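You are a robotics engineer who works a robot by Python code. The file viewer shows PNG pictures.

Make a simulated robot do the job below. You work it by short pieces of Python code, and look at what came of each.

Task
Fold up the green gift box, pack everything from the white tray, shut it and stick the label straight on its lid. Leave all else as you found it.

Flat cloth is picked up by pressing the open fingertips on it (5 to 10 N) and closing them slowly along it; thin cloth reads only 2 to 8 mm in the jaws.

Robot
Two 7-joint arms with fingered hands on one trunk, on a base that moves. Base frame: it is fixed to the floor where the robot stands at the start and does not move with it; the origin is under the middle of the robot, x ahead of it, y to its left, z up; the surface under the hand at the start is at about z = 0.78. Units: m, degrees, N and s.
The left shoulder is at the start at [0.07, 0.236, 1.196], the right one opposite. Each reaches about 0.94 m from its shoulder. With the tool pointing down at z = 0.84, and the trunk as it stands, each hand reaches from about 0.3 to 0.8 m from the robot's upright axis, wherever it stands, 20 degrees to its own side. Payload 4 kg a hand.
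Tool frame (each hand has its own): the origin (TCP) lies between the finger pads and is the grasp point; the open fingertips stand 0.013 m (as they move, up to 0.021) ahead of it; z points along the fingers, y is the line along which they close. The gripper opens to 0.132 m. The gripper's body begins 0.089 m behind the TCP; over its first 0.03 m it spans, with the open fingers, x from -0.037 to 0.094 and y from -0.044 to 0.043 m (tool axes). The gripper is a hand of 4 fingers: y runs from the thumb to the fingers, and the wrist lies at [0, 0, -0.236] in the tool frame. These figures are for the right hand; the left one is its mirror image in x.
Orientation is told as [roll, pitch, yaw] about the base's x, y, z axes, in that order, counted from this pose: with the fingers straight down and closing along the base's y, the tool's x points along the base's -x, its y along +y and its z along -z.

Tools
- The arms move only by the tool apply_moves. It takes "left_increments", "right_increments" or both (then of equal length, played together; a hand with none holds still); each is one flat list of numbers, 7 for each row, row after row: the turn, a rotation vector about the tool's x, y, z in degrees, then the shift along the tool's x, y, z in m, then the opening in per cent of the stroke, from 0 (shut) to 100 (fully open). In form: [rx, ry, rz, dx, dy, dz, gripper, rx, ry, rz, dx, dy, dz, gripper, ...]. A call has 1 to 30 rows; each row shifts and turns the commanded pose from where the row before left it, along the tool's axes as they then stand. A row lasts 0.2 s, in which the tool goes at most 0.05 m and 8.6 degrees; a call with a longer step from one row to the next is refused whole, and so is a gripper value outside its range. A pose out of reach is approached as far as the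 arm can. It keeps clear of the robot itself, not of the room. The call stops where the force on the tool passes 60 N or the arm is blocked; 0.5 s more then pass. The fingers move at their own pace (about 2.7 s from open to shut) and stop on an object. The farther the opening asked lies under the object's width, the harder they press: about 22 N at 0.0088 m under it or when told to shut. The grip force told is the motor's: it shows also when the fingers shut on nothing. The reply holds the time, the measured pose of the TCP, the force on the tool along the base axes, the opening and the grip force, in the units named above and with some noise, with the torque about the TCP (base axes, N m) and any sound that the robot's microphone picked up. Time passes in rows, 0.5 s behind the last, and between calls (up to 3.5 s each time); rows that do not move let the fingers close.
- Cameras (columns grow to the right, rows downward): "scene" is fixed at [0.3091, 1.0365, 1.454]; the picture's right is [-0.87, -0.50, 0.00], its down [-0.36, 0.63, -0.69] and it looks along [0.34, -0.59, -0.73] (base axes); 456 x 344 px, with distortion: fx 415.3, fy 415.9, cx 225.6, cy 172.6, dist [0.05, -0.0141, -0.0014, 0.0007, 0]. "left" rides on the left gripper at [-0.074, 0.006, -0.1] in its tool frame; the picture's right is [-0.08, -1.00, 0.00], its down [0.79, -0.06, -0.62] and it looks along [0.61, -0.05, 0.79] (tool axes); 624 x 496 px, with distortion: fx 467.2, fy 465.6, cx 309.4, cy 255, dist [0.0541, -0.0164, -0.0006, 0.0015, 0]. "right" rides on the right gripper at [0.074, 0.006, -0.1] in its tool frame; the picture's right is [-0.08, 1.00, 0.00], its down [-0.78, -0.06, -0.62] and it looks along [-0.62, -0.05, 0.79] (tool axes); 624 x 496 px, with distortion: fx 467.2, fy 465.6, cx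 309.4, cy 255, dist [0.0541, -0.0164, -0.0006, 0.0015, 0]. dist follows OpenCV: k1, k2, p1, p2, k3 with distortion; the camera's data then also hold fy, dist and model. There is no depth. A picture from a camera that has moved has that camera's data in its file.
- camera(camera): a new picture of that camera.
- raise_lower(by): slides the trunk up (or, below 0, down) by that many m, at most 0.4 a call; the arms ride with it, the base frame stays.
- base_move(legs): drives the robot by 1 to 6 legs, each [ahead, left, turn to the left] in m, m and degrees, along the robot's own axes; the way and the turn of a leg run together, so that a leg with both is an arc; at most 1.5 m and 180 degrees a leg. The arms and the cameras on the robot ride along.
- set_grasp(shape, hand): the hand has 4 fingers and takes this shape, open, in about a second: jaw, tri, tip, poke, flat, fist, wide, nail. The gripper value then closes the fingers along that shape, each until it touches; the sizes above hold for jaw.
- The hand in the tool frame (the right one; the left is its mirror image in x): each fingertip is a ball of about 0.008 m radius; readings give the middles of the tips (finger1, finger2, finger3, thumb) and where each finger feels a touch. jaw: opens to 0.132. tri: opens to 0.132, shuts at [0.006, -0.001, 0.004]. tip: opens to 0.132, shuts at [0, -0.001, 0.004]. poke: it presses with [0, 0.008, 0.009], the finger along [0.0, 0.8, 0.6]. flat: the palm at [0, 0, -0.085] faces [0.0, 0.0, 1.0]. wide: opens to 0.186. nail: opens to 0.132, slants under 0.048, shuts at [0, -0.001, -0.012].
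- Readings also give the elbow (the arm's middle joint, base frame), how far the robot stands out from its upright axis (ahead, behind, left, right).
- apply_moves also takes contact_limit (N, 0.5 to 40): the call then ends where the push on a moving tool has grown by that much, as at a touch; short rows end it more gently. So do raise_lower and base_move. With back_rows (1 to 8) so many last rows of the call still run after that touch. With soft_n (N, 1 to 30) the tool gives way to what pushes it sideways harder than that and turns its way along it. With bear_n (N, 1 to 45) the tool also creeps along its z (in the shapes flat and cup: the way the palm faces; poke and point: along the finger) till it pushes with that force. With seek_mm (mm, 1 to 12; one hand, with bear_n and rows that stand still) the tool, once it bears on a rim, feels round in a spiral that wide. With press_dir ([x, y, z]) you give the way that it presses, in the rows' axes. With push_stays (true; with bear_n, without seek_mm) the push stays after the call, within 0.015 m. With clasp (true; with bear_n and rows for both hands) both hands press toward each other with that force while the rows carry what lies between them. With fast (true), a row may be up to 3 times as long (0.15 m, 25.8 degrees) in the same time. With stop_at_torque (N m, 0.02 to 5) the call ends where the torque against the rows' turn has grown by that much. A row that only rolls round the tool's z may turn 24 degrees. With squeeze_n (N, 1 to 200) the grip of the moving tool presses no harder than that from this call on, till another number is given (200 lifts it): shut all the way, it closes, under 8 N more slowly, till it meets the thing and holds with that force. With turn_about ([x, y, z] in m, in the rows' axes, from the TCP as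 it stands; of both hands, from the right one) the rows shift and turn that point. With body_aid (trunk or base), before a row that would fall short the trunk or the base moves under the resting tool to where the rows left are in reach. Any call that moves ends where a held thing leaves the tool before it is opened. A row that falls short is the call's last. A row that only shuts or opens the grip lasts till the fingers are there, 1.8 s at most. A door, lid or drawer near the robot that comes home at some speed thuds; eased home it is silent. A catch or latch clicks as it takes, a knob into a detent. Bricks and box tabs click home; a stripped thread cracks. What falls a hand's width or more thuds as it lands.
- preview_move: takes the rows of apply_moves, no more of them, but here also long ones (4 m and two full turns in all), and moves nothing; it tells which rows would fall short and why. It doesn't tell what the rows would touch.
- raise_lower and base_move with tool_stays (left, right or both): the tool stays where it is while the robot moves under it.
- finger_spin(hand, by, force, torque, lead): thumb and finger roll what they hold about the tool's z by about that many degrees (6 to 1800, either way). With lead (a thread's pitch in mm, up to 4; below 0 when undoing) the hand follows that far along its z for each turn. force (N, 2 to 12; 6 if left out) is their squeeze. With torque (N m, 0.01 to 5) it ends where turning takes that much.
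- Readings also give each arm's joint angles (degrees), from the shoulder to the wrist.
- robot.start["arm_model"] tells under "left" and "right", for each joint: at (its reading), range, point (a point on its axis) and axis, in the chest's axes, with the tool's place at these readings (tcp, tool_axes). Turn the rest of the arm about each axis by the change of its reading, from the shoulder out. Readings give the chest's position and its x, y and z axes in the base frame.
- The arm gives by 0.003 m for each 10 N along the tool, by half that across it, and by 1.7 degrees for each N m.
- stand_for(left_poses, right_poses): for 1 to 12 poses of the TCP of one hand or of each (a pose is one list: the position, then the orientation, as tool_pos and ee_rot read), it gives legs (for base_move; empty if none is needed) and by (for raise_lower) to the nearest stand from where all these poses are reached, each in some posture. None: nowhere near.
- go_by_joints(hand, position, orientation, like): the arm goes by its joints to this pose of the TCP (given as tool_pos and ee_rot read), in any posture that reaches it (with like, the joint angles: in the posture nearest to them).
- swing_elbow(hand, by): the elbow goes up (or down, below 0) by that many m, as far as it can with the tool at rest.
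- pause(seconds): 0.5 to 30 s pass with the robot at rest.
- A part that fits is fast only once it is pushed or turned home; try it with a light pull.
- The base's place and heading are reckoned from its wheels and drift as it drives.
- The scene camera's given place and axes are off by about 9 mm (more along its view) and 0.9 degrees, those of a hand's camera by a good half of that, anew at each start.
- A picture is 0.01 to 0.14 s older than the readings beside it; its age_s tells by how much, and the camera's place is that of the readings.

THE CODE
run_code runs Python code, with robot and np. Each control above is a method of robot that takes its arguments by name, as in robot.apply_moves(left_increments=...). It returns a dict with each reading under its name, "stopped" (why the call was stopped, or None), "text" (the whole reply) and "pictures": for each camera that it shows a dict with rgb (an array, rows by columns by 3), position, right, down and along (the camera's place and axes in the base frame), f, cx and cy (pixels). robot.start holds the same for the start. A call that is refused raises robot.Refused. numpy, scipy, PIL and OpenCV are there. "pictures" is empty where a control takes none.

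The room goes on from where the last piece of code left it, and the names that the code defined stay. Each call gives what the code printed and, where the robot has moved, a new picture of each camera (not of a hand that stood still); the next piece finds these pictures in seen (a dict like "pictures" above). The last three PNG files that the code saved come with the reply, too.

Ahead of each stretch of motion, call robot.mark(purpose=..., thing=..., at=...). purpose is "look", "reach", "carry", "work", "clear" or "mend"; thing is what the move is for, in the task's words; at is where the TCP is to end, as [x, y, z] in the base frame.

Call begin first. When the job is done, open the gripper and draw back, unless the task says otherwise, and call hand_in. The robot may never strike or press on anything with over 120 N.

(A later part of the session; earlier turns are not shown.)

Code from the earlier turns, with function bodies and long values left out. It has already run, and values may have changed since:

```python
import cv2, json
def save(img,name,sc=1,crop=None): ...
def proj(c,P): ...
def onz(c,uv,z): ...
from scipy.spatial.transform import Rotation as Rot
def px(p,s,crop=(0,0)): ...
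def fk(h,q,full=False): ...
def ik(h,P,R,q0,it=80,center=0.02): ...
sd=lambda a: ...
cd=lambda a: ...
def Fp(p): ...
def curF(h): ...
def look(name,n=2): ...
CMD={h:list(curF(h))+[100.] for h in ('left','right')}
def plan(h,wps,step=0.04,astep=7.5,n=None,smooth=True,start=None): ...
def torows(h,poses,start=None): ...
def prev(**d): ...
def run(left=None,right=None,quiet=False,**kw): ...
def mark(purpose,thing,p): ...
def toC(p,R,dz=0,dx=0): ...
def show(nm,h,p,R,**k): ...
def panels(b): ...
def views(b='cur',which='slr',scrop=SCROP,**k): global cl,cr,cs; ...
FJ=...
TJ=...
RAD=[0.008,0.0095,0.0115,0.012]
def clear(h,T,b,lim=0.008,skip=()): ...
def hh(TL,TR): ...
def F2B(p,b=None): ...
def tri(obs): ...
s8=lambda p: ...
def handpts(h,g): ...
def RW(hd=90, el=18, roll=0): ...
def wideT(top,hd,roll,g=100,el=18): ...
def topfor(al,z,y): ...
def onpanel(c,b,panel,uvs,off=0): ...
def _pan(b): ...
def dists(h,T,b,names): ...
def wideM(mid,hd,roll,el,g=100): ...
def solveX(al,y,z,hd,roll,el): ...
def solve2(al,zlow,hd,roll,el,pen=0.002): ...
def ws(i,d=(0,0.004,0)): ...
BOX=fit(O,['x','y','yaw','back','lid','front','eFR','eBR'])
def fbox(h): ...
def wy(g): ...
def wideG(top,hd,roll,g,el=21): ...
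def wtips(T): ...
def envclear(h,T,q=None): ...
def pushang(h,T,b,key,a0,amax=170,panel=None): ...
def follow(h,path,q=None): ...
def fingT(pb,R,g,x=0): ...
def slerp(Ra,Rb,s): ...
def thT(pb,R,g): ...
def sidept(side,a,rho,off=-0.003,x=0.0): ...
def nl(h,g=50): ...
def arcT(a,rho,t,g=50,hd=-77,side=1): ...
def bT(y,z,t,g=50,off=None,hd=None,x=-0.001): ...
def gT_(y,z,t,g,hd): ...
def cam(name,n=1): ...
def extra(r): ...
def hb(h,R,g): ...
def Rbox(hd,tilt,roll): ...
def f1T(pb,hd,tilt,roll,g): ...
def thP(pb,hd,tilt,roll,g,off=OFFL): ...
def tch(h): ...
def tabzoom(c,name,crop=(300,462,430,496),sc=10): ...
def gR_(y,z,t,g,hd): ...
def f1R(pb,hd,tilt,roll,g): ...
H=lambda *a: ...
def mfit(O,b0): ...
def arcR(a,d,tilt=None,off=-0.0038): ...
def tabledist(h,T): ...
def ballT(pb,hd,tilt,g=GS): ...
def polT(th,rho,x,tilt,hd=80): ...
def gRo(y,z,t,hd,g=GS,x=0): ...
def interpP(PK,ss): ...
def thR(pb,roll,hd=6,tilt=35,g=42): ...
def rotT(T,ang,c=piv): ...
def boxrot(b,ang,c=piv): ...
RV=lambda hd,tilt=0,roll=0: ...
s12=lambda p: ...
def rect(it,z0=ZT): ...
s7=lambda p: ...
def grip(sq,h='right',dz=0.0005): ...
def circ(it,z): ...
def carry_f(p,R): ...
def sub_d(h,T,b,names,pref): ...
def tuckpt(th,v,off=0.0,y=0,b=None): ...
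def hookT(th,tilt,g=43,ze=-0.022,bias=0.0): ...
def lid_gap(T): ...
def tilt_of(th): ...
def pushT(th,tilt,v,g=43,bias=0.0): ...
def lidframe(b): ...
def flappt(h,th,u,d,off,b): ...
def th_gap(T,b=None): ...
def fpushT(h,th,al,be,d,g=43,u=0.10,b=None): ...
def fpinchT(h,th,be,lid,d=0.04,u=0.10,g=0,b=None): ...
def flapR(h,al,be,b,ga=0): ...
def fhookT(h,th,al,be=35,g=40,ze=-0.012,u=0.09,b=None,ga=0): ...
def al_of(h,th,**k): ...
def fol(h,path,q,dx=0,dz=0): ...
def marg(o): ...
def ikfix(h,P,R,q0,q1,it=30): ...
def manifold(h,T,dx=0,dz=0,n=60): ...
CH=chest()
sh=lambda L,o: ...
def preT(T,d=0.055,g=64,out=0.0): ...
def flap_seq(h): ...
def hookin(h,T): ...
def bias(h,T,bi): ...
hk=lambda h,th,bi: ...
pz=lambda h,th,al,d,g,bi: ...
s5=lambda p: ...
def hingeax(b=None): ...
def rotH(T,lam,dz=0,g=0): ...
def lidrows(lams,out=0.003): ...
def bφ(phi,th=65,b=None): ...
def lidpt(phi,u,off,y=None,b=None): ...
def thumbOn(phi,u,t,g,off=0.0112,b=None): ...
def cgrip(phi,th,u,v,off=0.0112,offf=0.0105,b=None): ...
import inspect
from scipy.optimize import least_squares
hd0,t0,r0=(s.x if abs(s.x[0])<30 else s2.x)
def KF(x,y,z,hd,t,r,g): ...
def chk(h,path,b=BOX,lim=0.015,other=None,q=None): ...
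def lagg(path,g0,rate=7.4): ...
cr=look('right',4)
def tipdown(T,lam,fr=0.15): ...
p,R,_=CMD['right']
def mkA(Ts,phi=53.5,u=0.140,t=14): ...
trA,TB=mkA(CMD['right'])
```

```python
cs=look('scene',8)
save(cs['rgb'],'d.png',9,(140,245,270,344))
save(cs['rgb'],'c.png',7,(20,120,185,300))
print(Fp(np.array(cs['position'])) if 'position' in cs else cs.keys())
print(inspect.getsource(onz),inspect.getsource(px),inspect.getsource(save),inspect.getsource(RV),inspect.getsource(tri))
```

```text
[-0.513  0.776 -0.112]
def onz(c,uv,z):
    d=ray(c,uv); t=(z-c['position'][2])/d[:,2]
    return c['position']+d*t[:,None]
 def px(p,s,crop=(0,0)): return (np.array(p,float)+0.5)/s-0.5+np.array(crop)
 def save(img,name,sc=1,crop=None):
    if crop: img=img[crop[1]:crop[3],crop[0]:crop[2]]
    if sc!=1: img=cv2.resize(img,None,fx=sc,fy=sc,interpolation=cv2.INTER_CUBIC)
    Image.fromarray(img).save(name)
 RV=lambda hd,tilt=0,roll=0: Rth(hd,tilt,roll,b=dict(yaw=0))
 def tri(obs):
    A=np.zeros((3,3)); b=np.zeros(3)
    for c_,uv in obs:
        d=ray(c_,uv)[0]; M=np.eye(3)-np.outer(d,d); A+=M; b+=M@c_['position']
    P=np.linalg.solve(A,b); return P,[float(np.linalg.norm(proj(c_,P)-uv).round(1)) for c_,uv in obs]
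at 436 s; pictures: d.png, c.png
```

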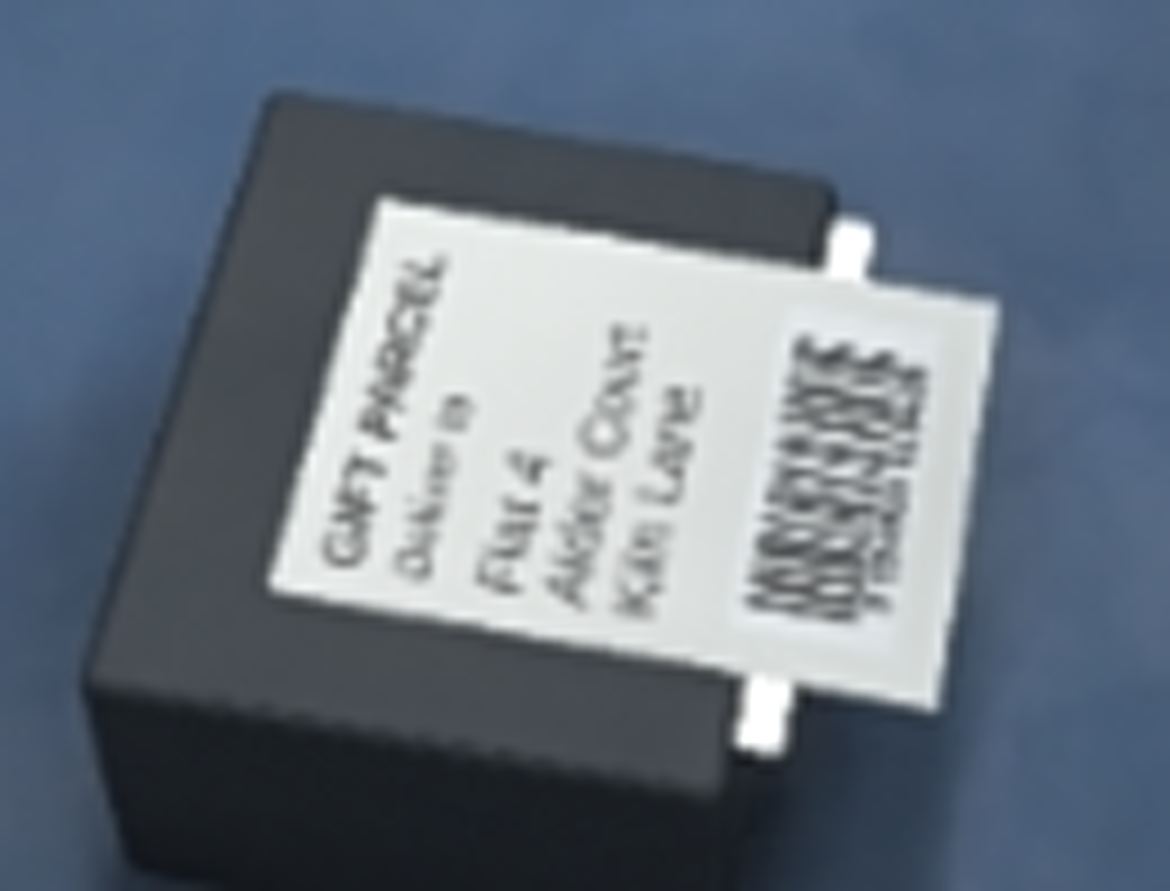

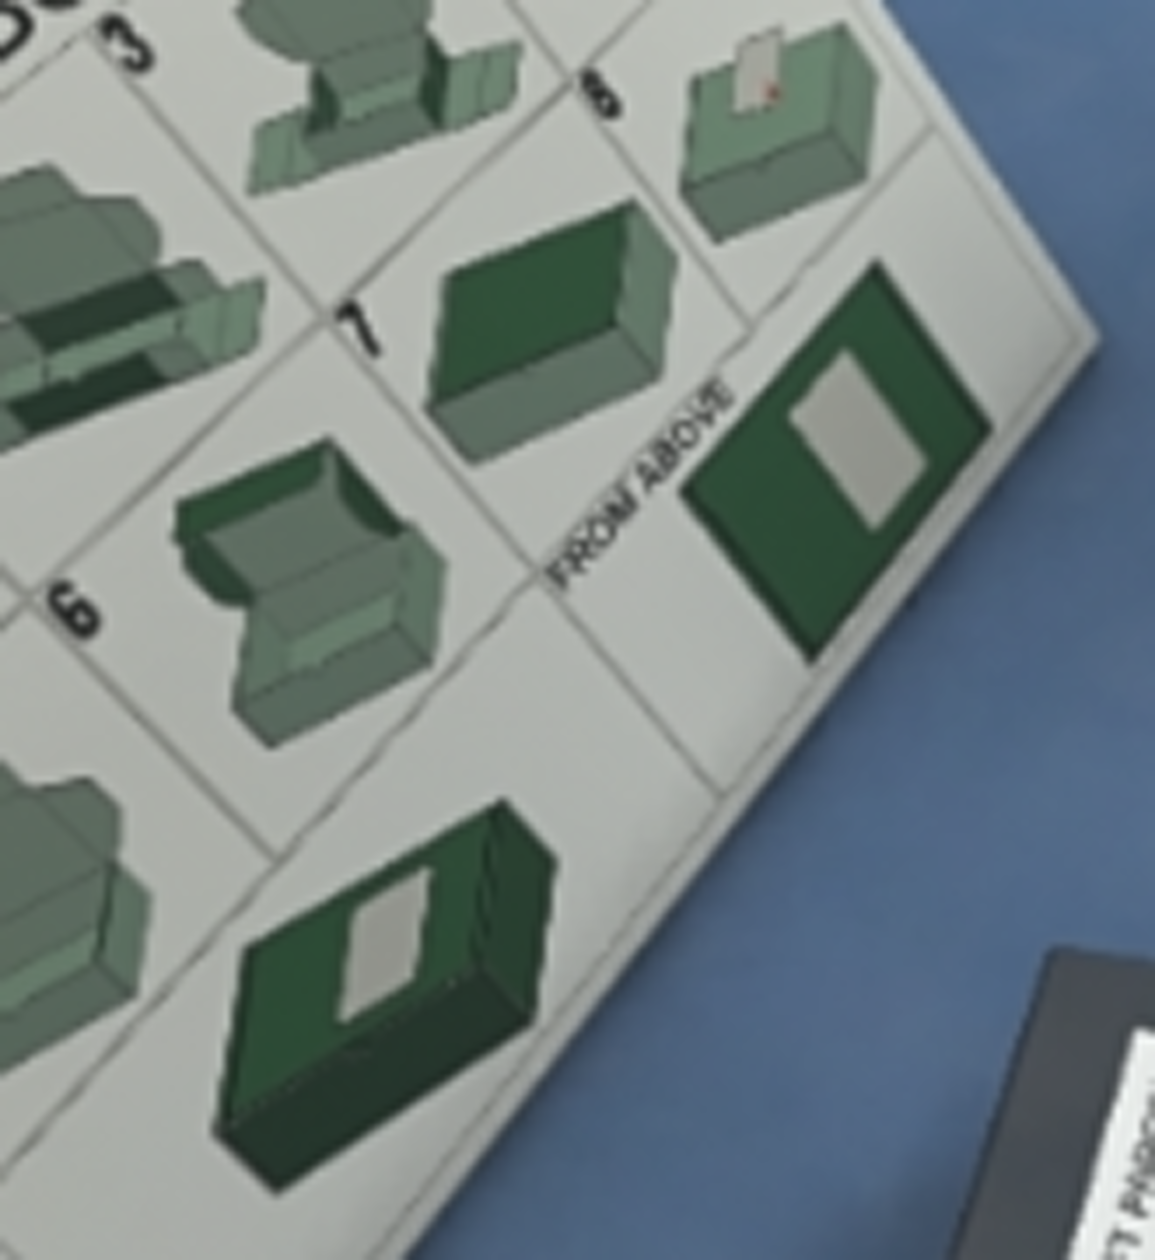

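```python
print(cs['position'])
cr_=(140,245)
Lc=px([(380,197),(1001,301),(936,712),(268,584)],9,cr_)
for z in (0.065,0.071,0.077):
    P=onz(cs,Lc,z); print(z,P.round(4).tolist(), 'len',np.linalg.norm(P[0]-P[1]).round(4),np.linalg.norm(P[2]-P[3]).round(4),'w',np.linalg.norm(P[1]-P[2]).round(4),np.linalg.norm(P[0]-P[3]).round(4),'ang',np.degrees(np.arctan2(*(P[0]-P[1])[1::-1])).round(1),np.degrees(np.arctan2(*(P[3]-P[2])[1::-1])).round(1),np.degrees(np.arctan2(*(P[2]-P[1])[1::-1])).round(1),np.degrees(np.arctan2(*(P[3]-P[0])[1::-1])).round(1))
print('top',onz(cs,px([(274,90),(836,183),(720,800),(82,683)],9,cr_),0.070).round(4))
print('bar',onz(cs,px([(833,216),(876,222),(783,757),(733,748)],9,cr_),0.071).round(4))
print('foot',onz(cs,px([(130,868)],9,cr_),-0.0025).round(4))
# card FROM ABOVE: homography of the lid
src=np.float32([(680,490),(877,260),(993,428),(810,663)]); dst=np.float32([(0.082,0.125),(0.082,-0.125),(-0.082,-0.125),(-0.082,0.125)])
Hm=cv2.getPerspectiveTransform(src,dst); print(cv2.perspectiveTransform(np.float32([[(789,413),(846,349),(927,462),(873,531)]]),Hm).round(3))
for nm,R in (('thumb-low t85',RV(-3,85)),('thumb-low t70',RV(-3,70)),('thumb-high t85',Rbox(-3,85,0)),('thumb-high t70',Rbox(-3,70,0))):
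    print(R.round(2).tolist()); show(nm,'left',np.array([-0.028,0.535,0.071]),R)
    show('   at box','left',np.array([-0.045,0.01,0.10]),R)
```

```text
[-0.085  0.855  0.671]
0.065 [[0.0783, 0.5054, 0.065], [-0.0378, 0.4955, 0.065], [-0.0442, 0.5736, 0.065], [0.0714, 0.5822, 0.065]] len 0.1166 0.1159 w 0.0784 0.0772 ang 4.9 4.3 94.7 95.2
0.071 [[0.0767, 0.5088, 0.071], [-0.0383, 0.4991, 0.071], [-0.0446, 0.5764, 0.071], [0.0698, 0.5849, 0.071]] len 0.1154 0.1147 w 0.0776 0.0764 ang 4.9 4.3 94.7 95.2
0.077 [[0.0751, 0.5123, 0.077], [-0.0388, 0.5026, 0.077], [-0.045, 0.5792, 0.077], [0.0683, 0.5877, 0.077]] len 0.1143 0.1136 w 0.0769 0.0756 ang 4.9 4.3 94.7 95.2
top [[ 0.104  0.492  0.07 ]
 [-0.003  0.483  0.07 ]
 [-0.014  0.6    0.07 ]
 [ 0.094  0.609  0.07 ]]
bar [[-0.005  0.49   0.071]
 [-0.013  0.489  0.071]
 [-0.022  0.591  0.071]
 [-0.014  0.591  0.071]]
foot [[ 0.093  0.609 -0.003]]
[[[ 0.056  0.016]
  [ 0.055 -0.056]
  [-0.056 -0.057]
  [-0.056  0.017]]]
[[0.05, 0.09, 0.99], [1.0, -0.0, -0.05], [-0.0, 1.0, -0.09]]
thumb-low t85 left
   m 62 [6, 65, -34, 81, 22, 6, 68] elbow [-0.58  0.54  0.24]
   m 46 [34, 72, -77, 79, 38, 0, 82] elbow [-0.55  0.56  0.29]
   m 38 [10, 18, 40, 78, -46, -5, 10] elbow [-0.55  0.36  0.09]
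   m 16 [80, 3, 131, 82, -5, -89, -126] elbow [-0.29  0.27  0.32]
   at box left
   m 28 [12, 5, -50, 98, 47, -23, -1] elbow [-0.53  0.24  0.07]
   m  9 [88, -1, -130, 93, -75, -89, -155] elbow [-0.28  0.21  0.37]
   m  6 [94, 5, -141, 101, -6, -89, 147] elbow [-0.28  0.24  0.4 ]
[[0.05, 0.34, 0.94], [1.0, -0.02, -0.05], [-0.0, 0.94, -0.34]]
thumb-low t70 left
   m 56 [53, 79, -89, 88, 16, -6, 86] elbow [-0.55  0.57  0.34]
   m 56 [0, 62, -9, 88, -9, -5, 62] elbow [-0.6   0.54  0.24]
   m 56 [14, 74, -38, 88, 5, -4, 76] elbow [-0.58  0.57  0.3 ]
   m 36 [10, 25, 34, 84, -48, -22, 23] elbow [-0.55  0.4   0.1 ]
   at box left
   m 34 [74, 24, -113, 105, 30, -77, 81] elbow [-0.32  0.35  0.3 ]
   m 31 [82, 22, -116, 106, -4, -78, 117] elbow [-0.3   0.34  0.34]
   m 28 [19, 5, -52, 102, 53, -47, -4] elbow [-0.5   0.24  0.08]
   m 24 [48, 21, -89, 101, 60, -65, 29] elbow [-0.38  0.33  0.18]
[[-0.05, -0.09, 0.99], [-1.0, 0.0, -0.05], [-0.0, -1.0, -0.09]]
thumb-high t85 left
   m 51 [21, 70, -58, 80, 33, 2, -103] elbow [-0.56  0.55  0.28]
   m 49 [-2, 56, -13, 82, 8, 8, -123] elbow [-0.6   0.52  0.2 ]
   m 41 [48, 72, -97, 78, 43, -3, -93] elbow [-0.53  0.56  0.31]
   m 23 [80, 9, 124, 75, 57, -87, -1] elbow [-0.3   0.32  0.33]
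   at box left
   m 15 [91, 3, -132, 97, -52, -89, 4] elbow [-0.28  0.23  0.39]
   m 13 [40, 17, -87, 94, 71, -42, -159] elbow [-0.41  0.31  0.14]
   m  8 [-2, -15, -25, 100, 24, -13, 161] elbow [-0.61  0.13  0.07]
[[-0.05, -0.34, 0.94], [-1.0, 0.02, -0.05], [-0.0, -0.94, -0.34]]
thumb-high t70 left
   m 56 [45, 79, -80, 88, 15, -5, -95] elbow [-0.55  0.57  0.34]
   m 56 [8, 72, -30, 88, 2, -4, -107] elbow [-0.58  0.56  0.28]
   m 37 [70, 78, -110, 87, 20, -7, -90] elbow [-0.54  0.57  0.36]
   m 21 [84, 5, 116, 81, 63, -72, 2] elbow [-0.29  0.29  0.35]
   at box left
   m 32 [79, 23, -115, 105, 11, -78, -79] elbow [-0.31  0.35  0.33]
   m 31 [86, 19, -116, 105, -24, -77, -42] elbow [-0.29  0.32  0.37]
   m 29 [59, 23, -101, 102, 55, -71, -134] elbow [-0.35  0.34  0.23]
   m 27 [91, 13, -120, 103, -45, -75, -16] elbow [-0.28  0.29  0.4 ]
at 436 s; pictures: none, as the robot has not moved
```

```python
pr=plan('right',[(TB[0]+[0.002,0,0.005],TB[1],95),TB],n=3)
p,R,_=CMD['left']
pl=[(p,R,0)]*3+[(p,R,10),(p+[-0.001,0.001,0],R,18),(p+[-0.002,0.002,0],R,26),(p+[-0.003,0.003,0],R,30)]
mark('reach','gift box lid',TB[0])
r=run(left=pl,right=pr,squeeze_n=200)
print(tch('right'),tch('left'))
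views(BOX,'slr')
```

```text
left p [0.001 0.13  0.129] err [-0.    -0.002 -0.002] 0.2deg F [-0.2 -0.  -0.7] w 0.0363 gf 0.0 q [101, 10, -146, 102, -30, -89, -92]
right p [-0.059  0.011  0.18 ] err [0.001 0.    0.   ] 0.4deg F [1.  0.7 0.2] w 0.125 gf 0.0 q [115, 1, -116, 74, -68, 17, -14]
t 438.6 stopped None ['right_touch: [-, -, -, [-0.0002, -0.0651, 0.0061]]', "left joints allow a turn about the tool's z of: [130.0, -260.0]", "right joints allow a turn about the tool's z of: [190.0, -180.0]"]
[None, None, None, [0.0096, -0.0115, 0.1902]] None
at 439 s; pictures: scene, right, left, s.png, l.png, r.png
```

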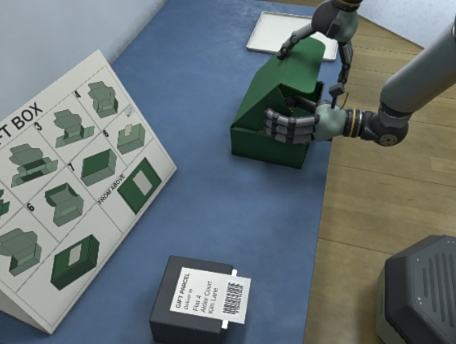

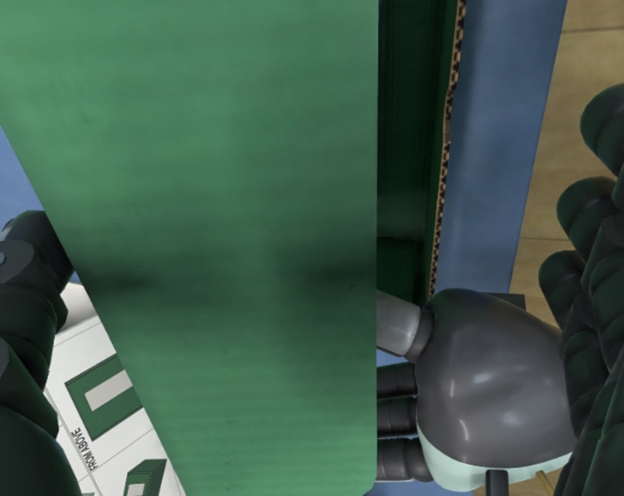

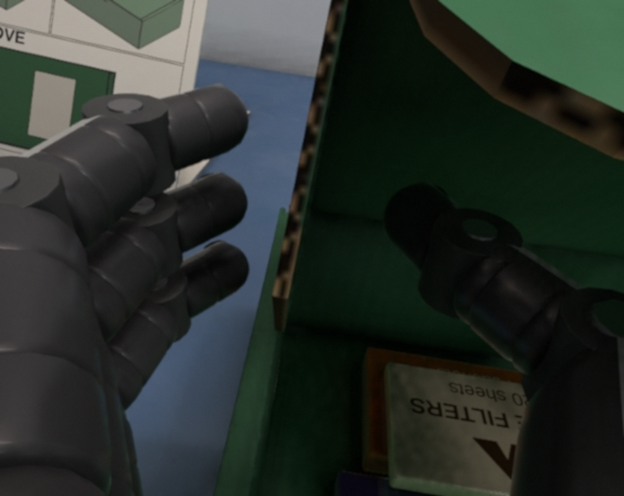

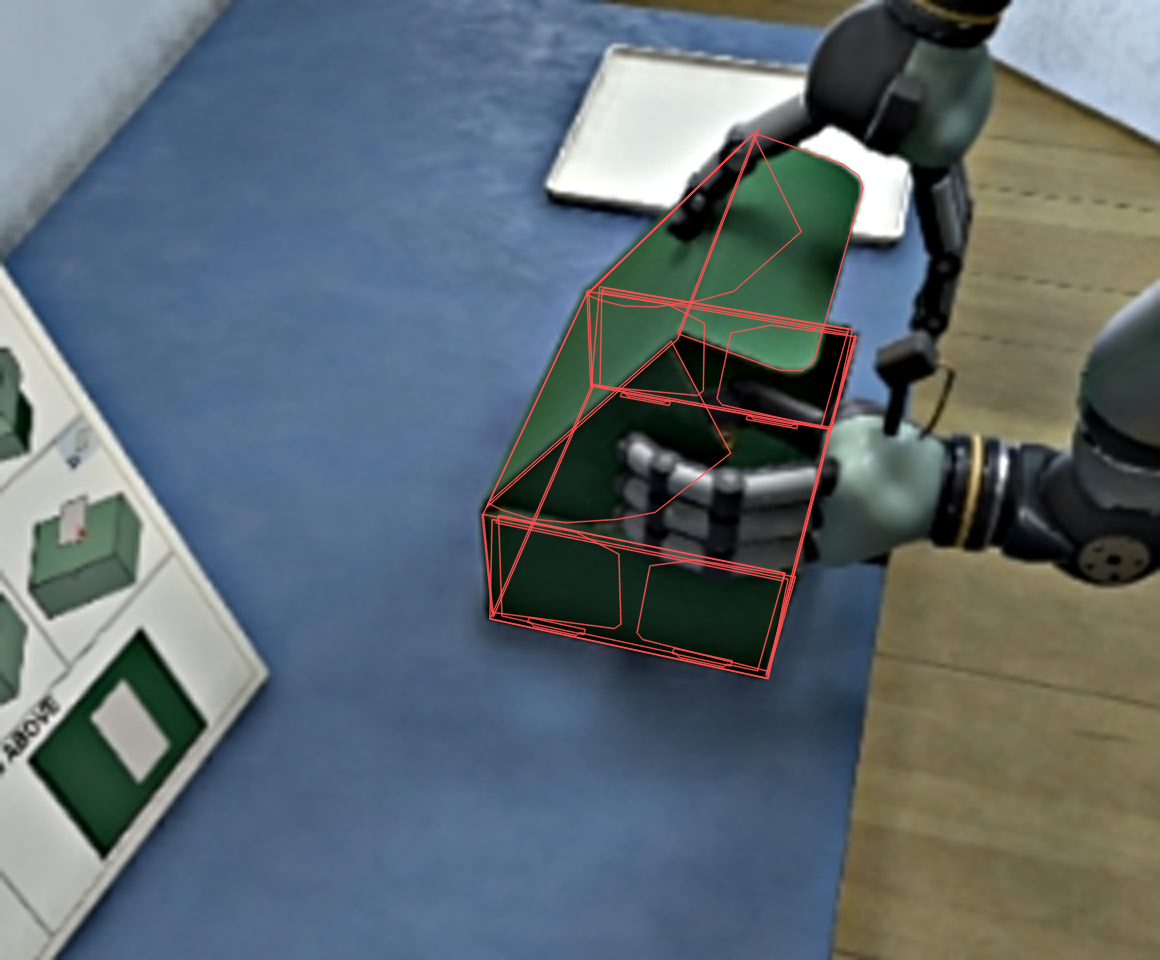

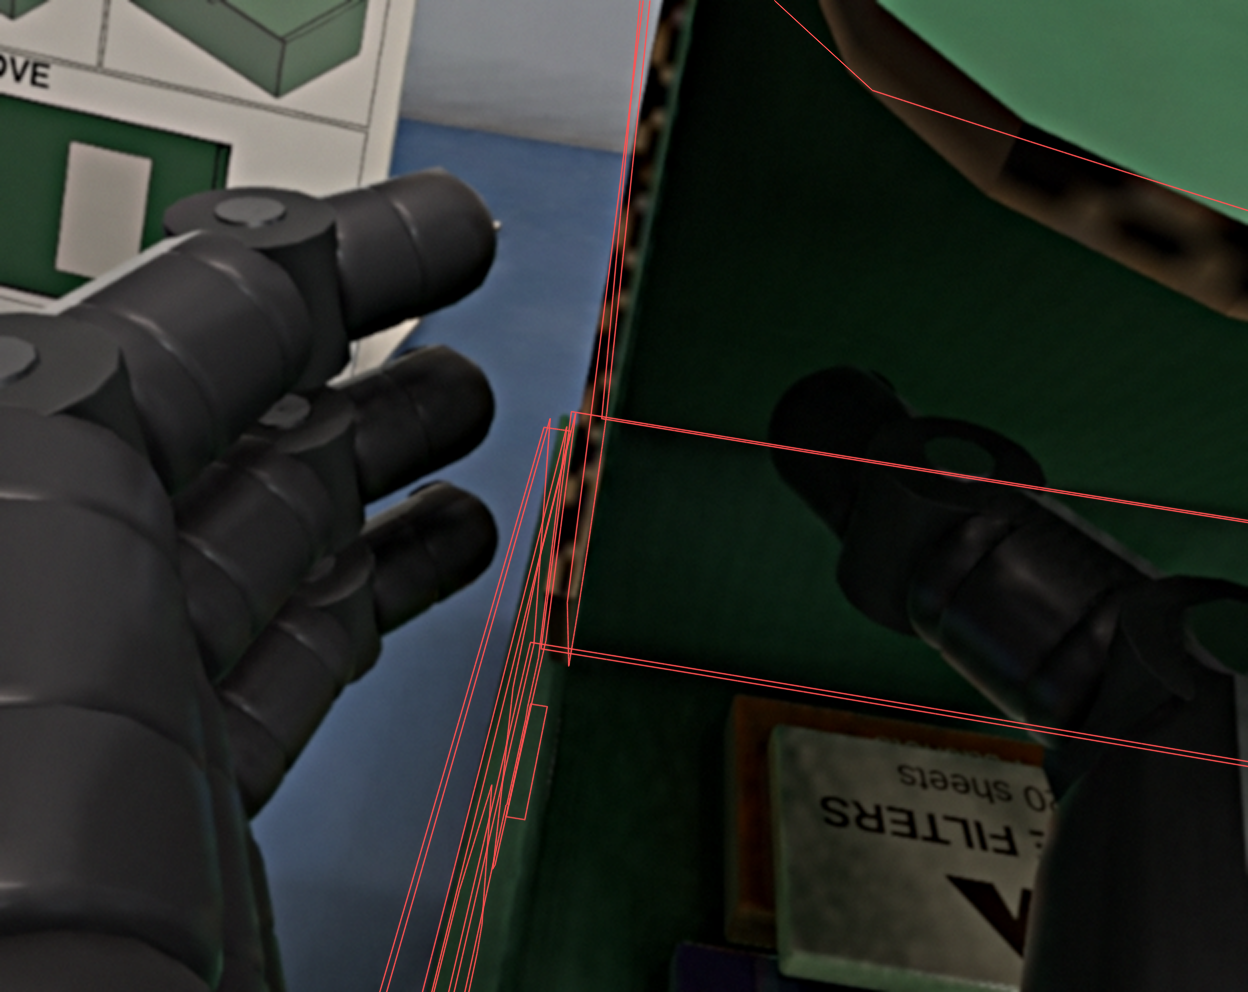

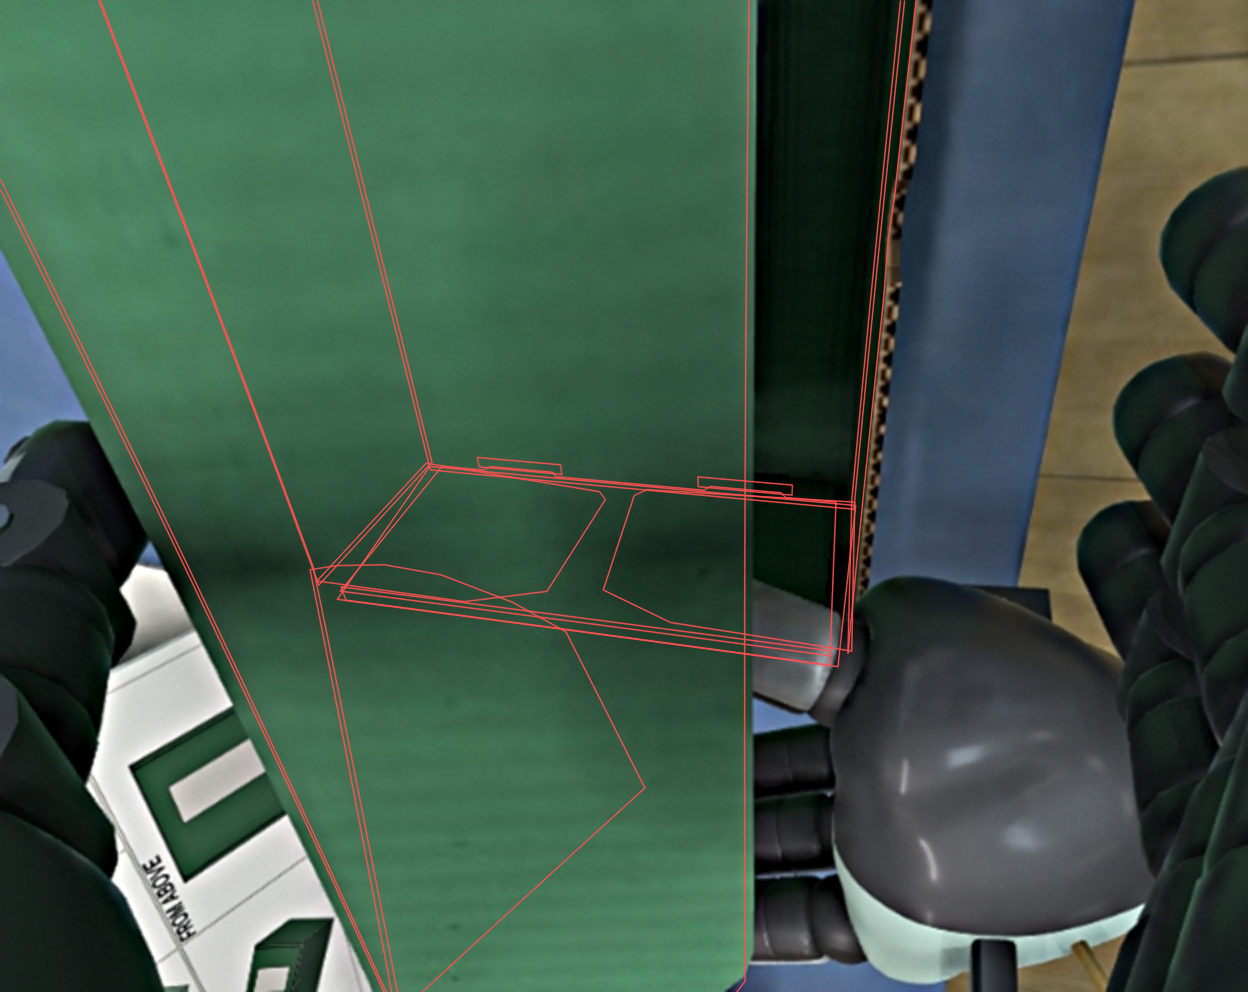

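```python
CMD['left']=list(curF('left'))+[30]
p,R,_=CMD['left']
LH=4.8; LE=np.array([-0.0415,0.5378,0.071]); La=np.array([cd(LH),sd(LH),0])
RLg=RV(LH,88)
pre=LE-0.055*La+[0,0,0.003]
wp=[(p+[-0.035,-0.001,0.001],R,30),(p+[-0.075,0.006,0.003],slerp(R,RLg,0.05),30),
    (np.array([-0.108,0.19,0.134]),slerp(R,RLg,0.25),30),
    (np.array([-0.125,0.32,0.118]),slerp(R,RLg,0.6),30),
    (np.array([-0.122,0.46,0.088]),slerp(R,RLg,0.92),30),
    (pre,RLg,30)]
pl=plan('left',wp,step=0.034,astep=7.5)
Q=chk('left',pl,BOX,other=tuple(CMD['right']))
print([envclear('left',T,q[0]) for T,q in zip(pl,Q)][-5:])
pv=prev(left=pl)
ph1=[(50,.136,12,95),(44,.129,8,92),(38,.121,4,85),(34,.117,1,78),(32,.115,0,70)]
trB=[thumbOn(*a) for a in ph1]
for a,T in zip(ph1,trB): print(a,T[0],clear('right',T,bφ(a[0]),0.012))
```

```text
0 [-0.032  0.129  0.13 ] g30 [97, 14, -141, 106, -40, -94, -87] e0 ['dL:f2tip 13o'] palm-f3tip 37
1 [-0.067  0.134  0.131] g30 [94, 19, -135, 111, -46, -101, -91] e0 [] thprox-f3tip 35
2 [-0.087  0.146  0.133] g30 [92, 23, -132, 115, -51, -104, -96] e0 [] thprox-f3tip 45
3 [-0.101  0.169  0.134] g30 [91, 27, -132, 118, -56, -107, -100] e0 [] thprox-f3tip 70
4 [-0.109  0.194  0.134] g30 [91, 30, -133, 120, -61, -108, -102] e0 [] thprox-f3tip 99
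5 [-0.115  0.22   0.132] g30 [92, 32, -136, 121, -65, -109, -103] e0 [] thprox-f3tip 129
6 [-0.12   0.249  0.129] g30 [93, 34, -139, 121, -70, -111, -104] e0 [] cam-f3mid 160
7 [-0.123  0.28   0.124] g30 [93, 36, -142, 121, -76, -112, -103] e0 [] cam-f3mid 181
8 [-0.125  0.311  0.119] g30 [92, 39, -143, 118, -84, -115, -101] e0 [] cam-f3mid 202
9 [-0.125  0.342  0.114] g30 [94, 39, -147, 116, -84, -115, -101] e13 [] cam-f3mid 224
10 [-0.125  0.374  0.107] g30 [94, 39, -147, 113, -84, -115, -100] e35 [] cam-f3mid 250
11 [-0.124  0.407  0.1  ] g30 [94, 40, -147, 109, -84, -115, -99] e56 [] cam-f3mid 278
12 [-0.123  0.44   0.092] g30 [93, 40, -147, 105, -84, -115, -97] e74 [] cam-f3mid 308
13 [-0.121  0.472  0.086] g30 [92, 40, -147, 100, -84, -115, -94] e87 [] cam-f3mid 338
14 [-0.111  0.503  0.08 ] g30 [89, 38, -147, 93, -84, -115, -87] e100 [] cam-f3dist 366
15 [-0.096  0.533  0.074] g30 [86, 36, -147, 83, -84, -115, -80] e106 [] cam-f3tip 394
['card thtip 324 disp f3tip 82', 'card thtip 323 disp thtip 70', 'card thtip 322 disp thtip 59', 'card thtip 315 disp thtip 50', 'card thtip 304 disp thtip 35']
16 rows: left hand would fall short: row 10, 11, 12, 13, 14, 15, 16 (row 10: joint 3, 5, 6 at its end (1 is at the shoulder); short by 0.013 m and 2.0 degrees; another posture of the arm reaches the last pose; with body_aid the robot looks for a place from which the rows are in reach)
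left fingertips at the last pose, as now bent (base frame): [[0.395, 0.71, 0.885], [0.386, 0.732, 0.885], [0.379, 0.753, 0.885], [0.384, 0.731, 0.83]]
(50, 0.136, 12, 95) [-0.065  0.011  0.175] ['lid:thtip 1o', 'tuck:thmid 8o']
(44, 0.129, 8, 92) [-0.069  0.011  0.166] ['lid:thtip 1o']
(38, 0.121, 4, 85) [-0.068  0.011  0.157] ['lid:thtip 1o']
(34, 0.117, 1, 78) [-0.066  0.011  0.152] ['lid:thtip 1o']
(32, 0.115, 0, 70) [-0.061  0.011  0.149] ['lid:thtip 1o', 'tuck:f1tip 11o']
at 439 s; pictures: scene
```

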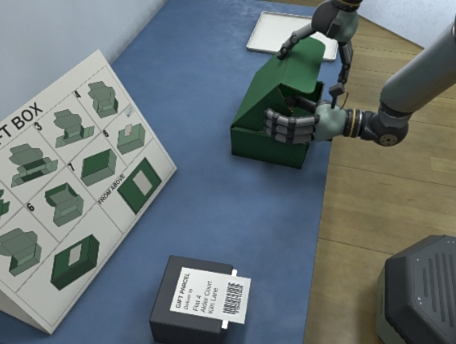

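```python
q1_=Q[2][0]
for qt in ([20,68,-55,80,30,3,75],[40,74,-85,85,42,0,84]):
    qt=ik('left',*toC(pre,RLg),np.array(qt,float),60,center=0.0)[0]; print(qt.round(0))
    for s in np.linspace(0,1,9):
        P,Rr=fk('left',q1_*(1-s)+qt*s); P=CH[1]@P+CH[0]; Rr=CH[1]@Rr
        print('  ',P.round(3),Rr[:,2].round(2),clear('left',(P,Rr,30),BOX,0.03),envclear('left',(P,Rr,30)))
sL=least_squares(lambda a:Rot.from_matrix(RV(*a).T@R).as_rotvec(),[3,90,90]); print(sL.x,sL.cost)
sL2=least_squares(lambda a:Rot.from_matrix(RV(*a).T@R).as_rotvec(),[3,90,-90]); print(sL2.x,sL2.cost)
```

```text
[  6.  74. -55.  93.  48.  -9.  72.]
   [-0.087  0.146  0.132] [ 1.    0.06 -0.01] [] card f3tip 287 disp f3mid 279
   [-0.102  0.16   0.041] [ 0.93  0.19 -0.32] ['base:f3tip 25i', 'front:thtip -7o', 'eFL:thtip 0i', 'sL:thtip 5i', 'mL:thtip 15i', 'iL:thtip 2o', 'table:f3mid -1'] card f3tip 256 disp f1mid 268
   [-0.119  0.164 -0.031] [ 0.81  0.18 -0.56] ['base:thtip 11o', 'front:thtip 13o', 'eFL:thtip 14o', 'sL:thtip 11o', 'iL:thtip 19i', 'table:f3dist -67'] card thtip 238 disp f1tip 283
   [-0.124  0.173 -0.077] [ 0.72  0.1  -0.68] ['table:f2tip -104'] card thtip 221 disp thprox 273
   [-0.114  0.204 -0.098] [ 0.71  0.02 -0.7 ] ['table:f1tip -129'] card f3tip 199 disp thprox 223
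   [-0.095  0.267 -0.095] [ 0.78 -0.01 -0.63] ['table:f1tip -113'] card f3tip 192 disp thprox 168
   [-0.082  0.357 -0.067] [ 0.88  0.03 -0.48] ['table:thtip -94'] card f1tip 207 disp thtip 95
   [-0.082  0.454 -0.01 ] [ 0.96  0.08 -0.28] ['table:thprox -54'] card thtip 248 disp f3tip 11
   [-0.096  0.533  0.074] [ 1.    0.08 -0.03] ['table:thmid 18'] card thtip 304 disp thtip 35
[ 32.  77. -87.  92.  55. -13.  78.]
   [-0.087  0.146  0.132] [ 1.    0.06 -0.01] [] card f3tip 287 disp f3mid 279
   [-0.093  0.182  0.051] [ 0.94  0.21 -0.27] ['front:thdist -3o', 'eFL:thdist -3o', 'sL:thdist -5o', 'mL:thdist 1i', 'iL:thdist 1i', 'table:f3mid 8'] card f3tip 254 disp f1mid 245
   [-0.103  0.203 -0.017] [ 0.84  0.24 -0.49] ['table:f3mid -58'] card f3tip 231 disp f1tip 240
   [-0.107  0.221 -0.064] [ 0.76  0.19 -0.62] ['table:f1tip -100'] card f3tip 211 disp thtip 229
   [-0.099  0.252 -0.086] [ 0.75  0.11 -0.65] ['table:f1tip -120'] card f3tip 195 disp thprox 180
   [-0.085  0.303 -0.083] [ 0.8   0.06 -0.59] ['table:f1tip -106'] card f3tip 193 disp thmid 134
   [-0.074  0.375 -0.056] [ 0.89  0.06 -0.46] ['table:thtip -82'] card f1tip 207 disp thtip 73
   [-0.076  0.458 -0.003] [ 0.96  0.08 -0.27] ['table:thprox -46'] card thtip 248 disp f3tip 5
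   [-0.096  0.533  0.074] [ 1.    0.08 -0.03] ['table:thmid 18'] card thtip 304 disp thtip 35
[  3.508  89.545 266.631] 4.803082897172313e-29
[  3.508  89.545 -93.369] 4.797532203732103e-16
at 439 s; pictures: none, as the robot has not moved
```

```python
print(FJ.round(4).tolist(),TJ.round(4).tolist(),RAD)
sL=least_squares(lambda a:Rot.from_matrix(Rbox(*a).T@R).as_rotvec(),[3,90,90]); print(sL.x,sL.cost)
hL,tL,rL=sL.x
def KL(x,y,z,hd,t,r,g=30): return (np.array([x,y,z]),Rbox(hd,t,r),g)
RLg=Rbox(LH,88,0)
for nm,tm,hm in (('a',88,4),('b',72,4),('c',80,18),('d',60,10)):
    wp=[(p+[-0.035,-0.001,0.001],R,30),KL(p[0]-0.075,p[1]+0.006,p[2]+0.002,hL,(88*2+tm)/3,rL*0.95),
        KL(-0.106,0.185,0.132,(hm+4)/2,tm,rL*0.7),
        KL(-0.122,0.31,0.118,hm,tm,rL*0.35),
        KL(-0.120,0.45,0.090,(hm+4)/2,(tm+88*2)/3,rL*0.07),
        (pre,RLg,30)]
    pl=plan('left',wp,step=0.034,astep=7.5)
    Q=follow('left',pl); print(nm,len(pl),[int(q[1]*1000) for q in Q]); print('  ',[q[0].round(0).astype(int).tolist() for q in Q[2::3]],Q[-1][0].round(0))
    pv=robot.preview_move(left_increments=torows('left',pl)); print('  ',pv['text'].split('\n')[0])
```

```text
[[[0.008, 0.005], [0.021, -0.012], [0.037, -0.041], [0.03, -0.09]], [[0.034, 0.005], [0.047, -0.015], [0.054, -0.047], [0.03, -0.09]], [[0.074, 0.005], [0.078, -0.018], [0.066, -0.049], [0.03, -0.09]]] [[[-0.01, 0.004], [-0.021, -0.014], [-0.042, -0.039], [-0.032, -0.09]], [[-0.036, 0.004], [-0.042, -0.019], [-0.054, -0.046], [-0.032, -0.09]], [[-0.076, 0.004], [-0.072, -0.018], [-0.064, -0.049], [-0.032, -0.09]]] [0.008, 0.0095, 0.0115, 0.012]
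[ 3.508 89.545 86.631] 4.797735686729668e-16
a 16 [0, 0, 0, 0, 0, 0, 0, 0, 0, 12, 35, 57, 75, 89, 101, 105]
   [[94, 22, -135, 116, -45, -102, -80], [96, 28, -140, 121, -54, -106, -46], [92, 38, -142, 118, -84, -114, 7], [94, 39, -147, 109, -84, -115, 49], [89, 38, -147, 92, -84, -115, 88]] [  86.   36. -147.   83.  -84. -115.  100.]
   left hand would fall short: row 10, 11, 12, 13, 14, 15, 16 (row 10: joint 3, 5, 6 at its end (1 is at the shoulder); short by 0.012 m and 2.0 degrees; another posture of the arm reaches the last pose; with body_aid the robot looks for a place from which the rows are in reach)
b 17 [0, 0, 0, 0, 0, 0, 0, 3, 40, 82, 111, 129, 135, 130, 125, 118, 105]
   [[94, 27, -129, 119, -46, -94, -87], [102, 34, -133, 127, -50, -84, -64], [107, 23, -147, 127, -84, -87, 15], [104, 31, -147, 122, -84, -105, 51], [95, 38, -147, 103, -84, -115, 81]] [  86.   36. -147.   83.  -84. -115.  100.]
   left hand would fall short: row 9, 10, 11, 12, 13, 14, 15, 16, 17 (row 9: joint 3, 5 at its end (1 is at the shoulder); short by 0.03 m and 6.0 degrees; another posture of the arm reaches the last pose; with body_aid the robot looks for a place from which the rows are in reach)
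c 17 [0, 0, 0, 0, 0, 0, 0, 0, 0, 0, 0, 0, 39, 70, 93, 108, 105]
   [[92, 25, -129, 117, -45, -99, -87], [86, 38, -120, 123, -44, -100, -77], [90, 45, -127, 125, -53, -100, -43], [96, 41, -146, 118, -84, -102, 23], [93, 40, -147, 103, -84, -115, 71]] [  86.   36. -147.   83.  -84. -115.  100.]
   left hand would fall short: row 13, 14, 15, 16, 17 (row 13: joint 3, 5 at its end (1 is at the shoulder); short by 0.031 m and 5.0 degrees; another posture of the arm reaches the last pose; with body_aid the robot looks for a place from which the rows are in reach)
d 18 [0, 0, 0, 0, 0, 0, 0, 0, 0, 0, 0, 0, 0, 0, 0, 0, 0, 0]
   [[94, 29, -125, 119, -47, -89, -93], [60, 48, -77, 126, -45, -83, -115], [53, 61, -72, 131, -33, -75, -108], [59, 77, -96, 129, 20, -59, -125], [46, 81, -98, 116, 48, -33, -121], [38, 77, -94, 91, 57, -14, -102]] [  38.   77.  -94.   91.   57.  -14. -102.]
   every row is in reach
at 439 s; pictures: scene
```

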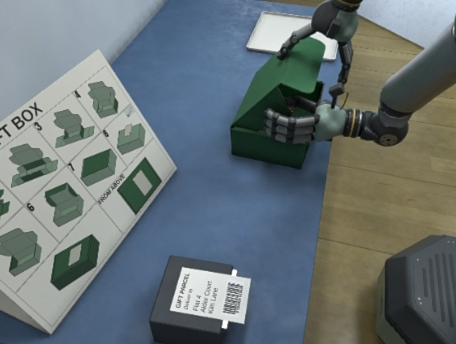

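```python
def mkL(tm,hm):
    wp=[(p+[-0.035,-0.001,0.001],R,30),KL(p[0]-0.075,p[1]+0.006,p[2]+0.002,hL+2,(88*2+tm)/3,rL*0.95),
        KL(-0.104,0.185,0.132,(hm+4)/2+3,tm,rL*0.7),
        KL(-0.116,0.31,0.118,hm,tm,rL*0.35),
        KL(-0.114,0.45,0.090,(hm+4)/2,(tm+88*2)/3,rL*0.07),
        (pre,RLg,30)]
    return plan('left',wp,step=0.034,astep=7.5)
for tm,hm in ((66,14),(62,16),(62,10),(58,16),(66,20)):
    pl=mkL(tm,hm); Q=follow('left',pl); pv=robot.preview_move(left_increments=torows('left',pl))
    print(tm,hm,len(pl),max(int(q[1]*1000) for q in Q),pv['text'].split('\n')[0][:60])
pl=mkL(62,16)
T0=tuple(CMD['right'])
tb=plan('right',trB,n=10)
pr=[T0]*5+tb
pr=pr+[pr[-1]]*(len(pl)-len(pr))
Q=chk('left',pl,BOX); print([hh(a,b) for a,b in zip(pl,pr)][:8])
pv=prev(left=pl,right=pr)
print([round(t[2]) for t in tb])
```

```text
66 14 18 139 left hand would fall short: row 11, 12, 13, 14, 15, 16, 17, 
62 16 18 0 every row is in reach
62 10 18 0 every row is in reach
58 16 19 0 every row is in reach
66 20 18 129 left hand would fall short: row 12, 13, 14, 15, 16, 17, 18 (
0 [-0.033  0.129  0.13 ] g30 [97, 14, -141, 106, -40, -94, -87] e0 ['dL:f2tip 13o'] 
1 [-0.062  0.133  0.13 ] g30 [94, 23, -130, 113, -44, -94, -92] e0 [] 
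2 [-0.079  0.139  0.131] g30 [89, 31, -119, 118, -46, -92, -98] e0 [] 
3 [-0.088  0.148  0.131] g30 [81, 37, -107, 121, -44, -92, -104] e0 [] 
4 [-0.095  0.159  0.132] g30 [71, 42, -94, 123, -41, -91, -112] e0 [] 
5 [-0.101  0.173  0.132] g30 [58, 46, -79, 125, -35, -90, -122] e0 [] 
6 [-0.105  0.189  0.132] g30 [47, 47, -65, 126, -31, -89, -129] e0 [] 
7 [-0.109  0.213  0.13 ] g30 [47, 51, -66, 128, -30, -87, -121] e0 [] 
8 [-0.112  0.242  0.127] g30 [50, 57, -70, 129, -30, -84, -110] e0 [] 
9 [-0.115  0.275  0.123] g30 [60, 63, -82, 129, -28, -79, -98] e0 [] 
10 [-0.116  0.307  0.118] g30 [76, 67, -102, 129, -17, -75, -93] e0 [] 
11 [-0.116  0.338  0.113] g30 [89, 69, -132, 128, 32, -68, -121] e0 [] 
12 [-0.116  0.371  0.107] g30 [83, 72, -132, 125, 47, -58, -128] e0 [] 
13 [-0.115  0.404  0.1  ] g30 [75, 75, -127, 120, 52, -48, -126] e0 [] 
14 [-0.114  0.437  0.093] g30 [67, 77, -123, 115, 55, -39, -121] e0 [] 
15 [-0.112  0.469  0.086] g30 [61, 78, -118, 109, 57, -31, -114] e0 [] 
16 [-0.105  0.501  0.08 ] g30 [56, 78, -115, 101, 58, -23, -107] e0 [] 
17 [-0.096  0.533  0.074] g30 [51, 76, -111, 91, 60, -17, -99] e0 [] 
['palm-f3tip 37', 'thprox-f3tip 31', 'thprox-f3tip 31', 'thprox-f3tip 38', 'thprox-f3dist 50', 'thprox-f3dist 66', 'palm-f3mid 82', 'palm-f3mid 102']
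18 rows: every row is in reach
left fingertips at the last pose, as now bent (base frame): [[0.378, 0.753, 0.831], [0.385, 0.731, 0.831], [0.392, 0.709, 0.831], [0.385, 0.731, 0.886]]
right fingertips at the last pose, as now bent (base frame): [[0.485, 0.194, 0.927], [0.48, 0.217, 0.927], [0.475, 0.239, 0.927], [0.619, 0.249, 0.929]]
[95, 92, 92, 92, 85, 85, 85, 78, 78, 70]
at 439 s; pictures: scene
```

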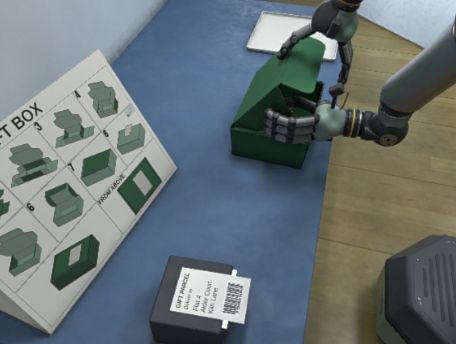

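```python
pl=mkL(59,14)
ph1d=[(53,.139,13.5,95),(50,.136,12,95),(44,.129,8,92),(38,.121,4,85),(34,.117,1,78),(32,.115,0,70)]
A=np.array(ph1d); ss=np.linspace(0,5,11)[1:]
tb=[thumbOn(*[np.interp(s_,np.arange(6),A[:,k]) for k in range(4)]) for s_ in ss]
pr=[T0]*5+tb
pv=prev(left=pl,right=pr)
if 'every row' in pv['text']:
    mark('work','gift box lid',pr[-1][0])
    r=run(left=pl,right=pr)
    print(tch('right'),r['right_fingertips'] if 'right_fingertips' in r else [k for k in r if 'tip' in k])
    views(bφ(32),'slr')
```

```text
18 rows: every row is in reach
left fingertips at the last pose, as now bent (base frame): [[0.378, 0.753, 0.832], [0.385, 0.731, 0.832], [0.393, 0.709, 0.832], [0.386, 0.731, 0.887]]
right fingertips at the last pose, as now bent (base frame): [[0.485, 0.194, 0.927], [0.48, 0.217, 0.927], [0.475, 0.239, 0.927], [0.619, 0.249, 0.929]]
left p [-0.096  0.535  0.076] err [0.    0.002 0.002] 0.4deg F [-0.  -0.5 -0.1] w 0.0392 gf 0.1 q [-4, 72, -41, 94, 44, -7, -111]
right p [-0.061  0.012  0.15 ] err [0.    0.001 0.002] 0.3deg F [2.1 0.2 0.8] w 0.1066 gf 4.6 q [110, -8, -124, 53, -72, 37, -27]
t 443.4 stopped None ['right_touch: [-, -, -, [-0.0002, -0.0566, 0.0116]]', "left joints allow a turn about the tool's z of: [60.0, -360.0]", "right joints allow a turn about the tool's z of: [210.0, -170.0]"]
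[None, None, None, [-0.0003, -0.0113, 0.1389]] [[0.0234, 0.0583, 0.0056], [0.0002, 0.0594, 0.0059], [-0.0228, 0.059, 0.0057], [0.0001, -0.0601, 0.0031]]
at 445 s; pictures: scene, right, left, s.png, l.png, r.png
```

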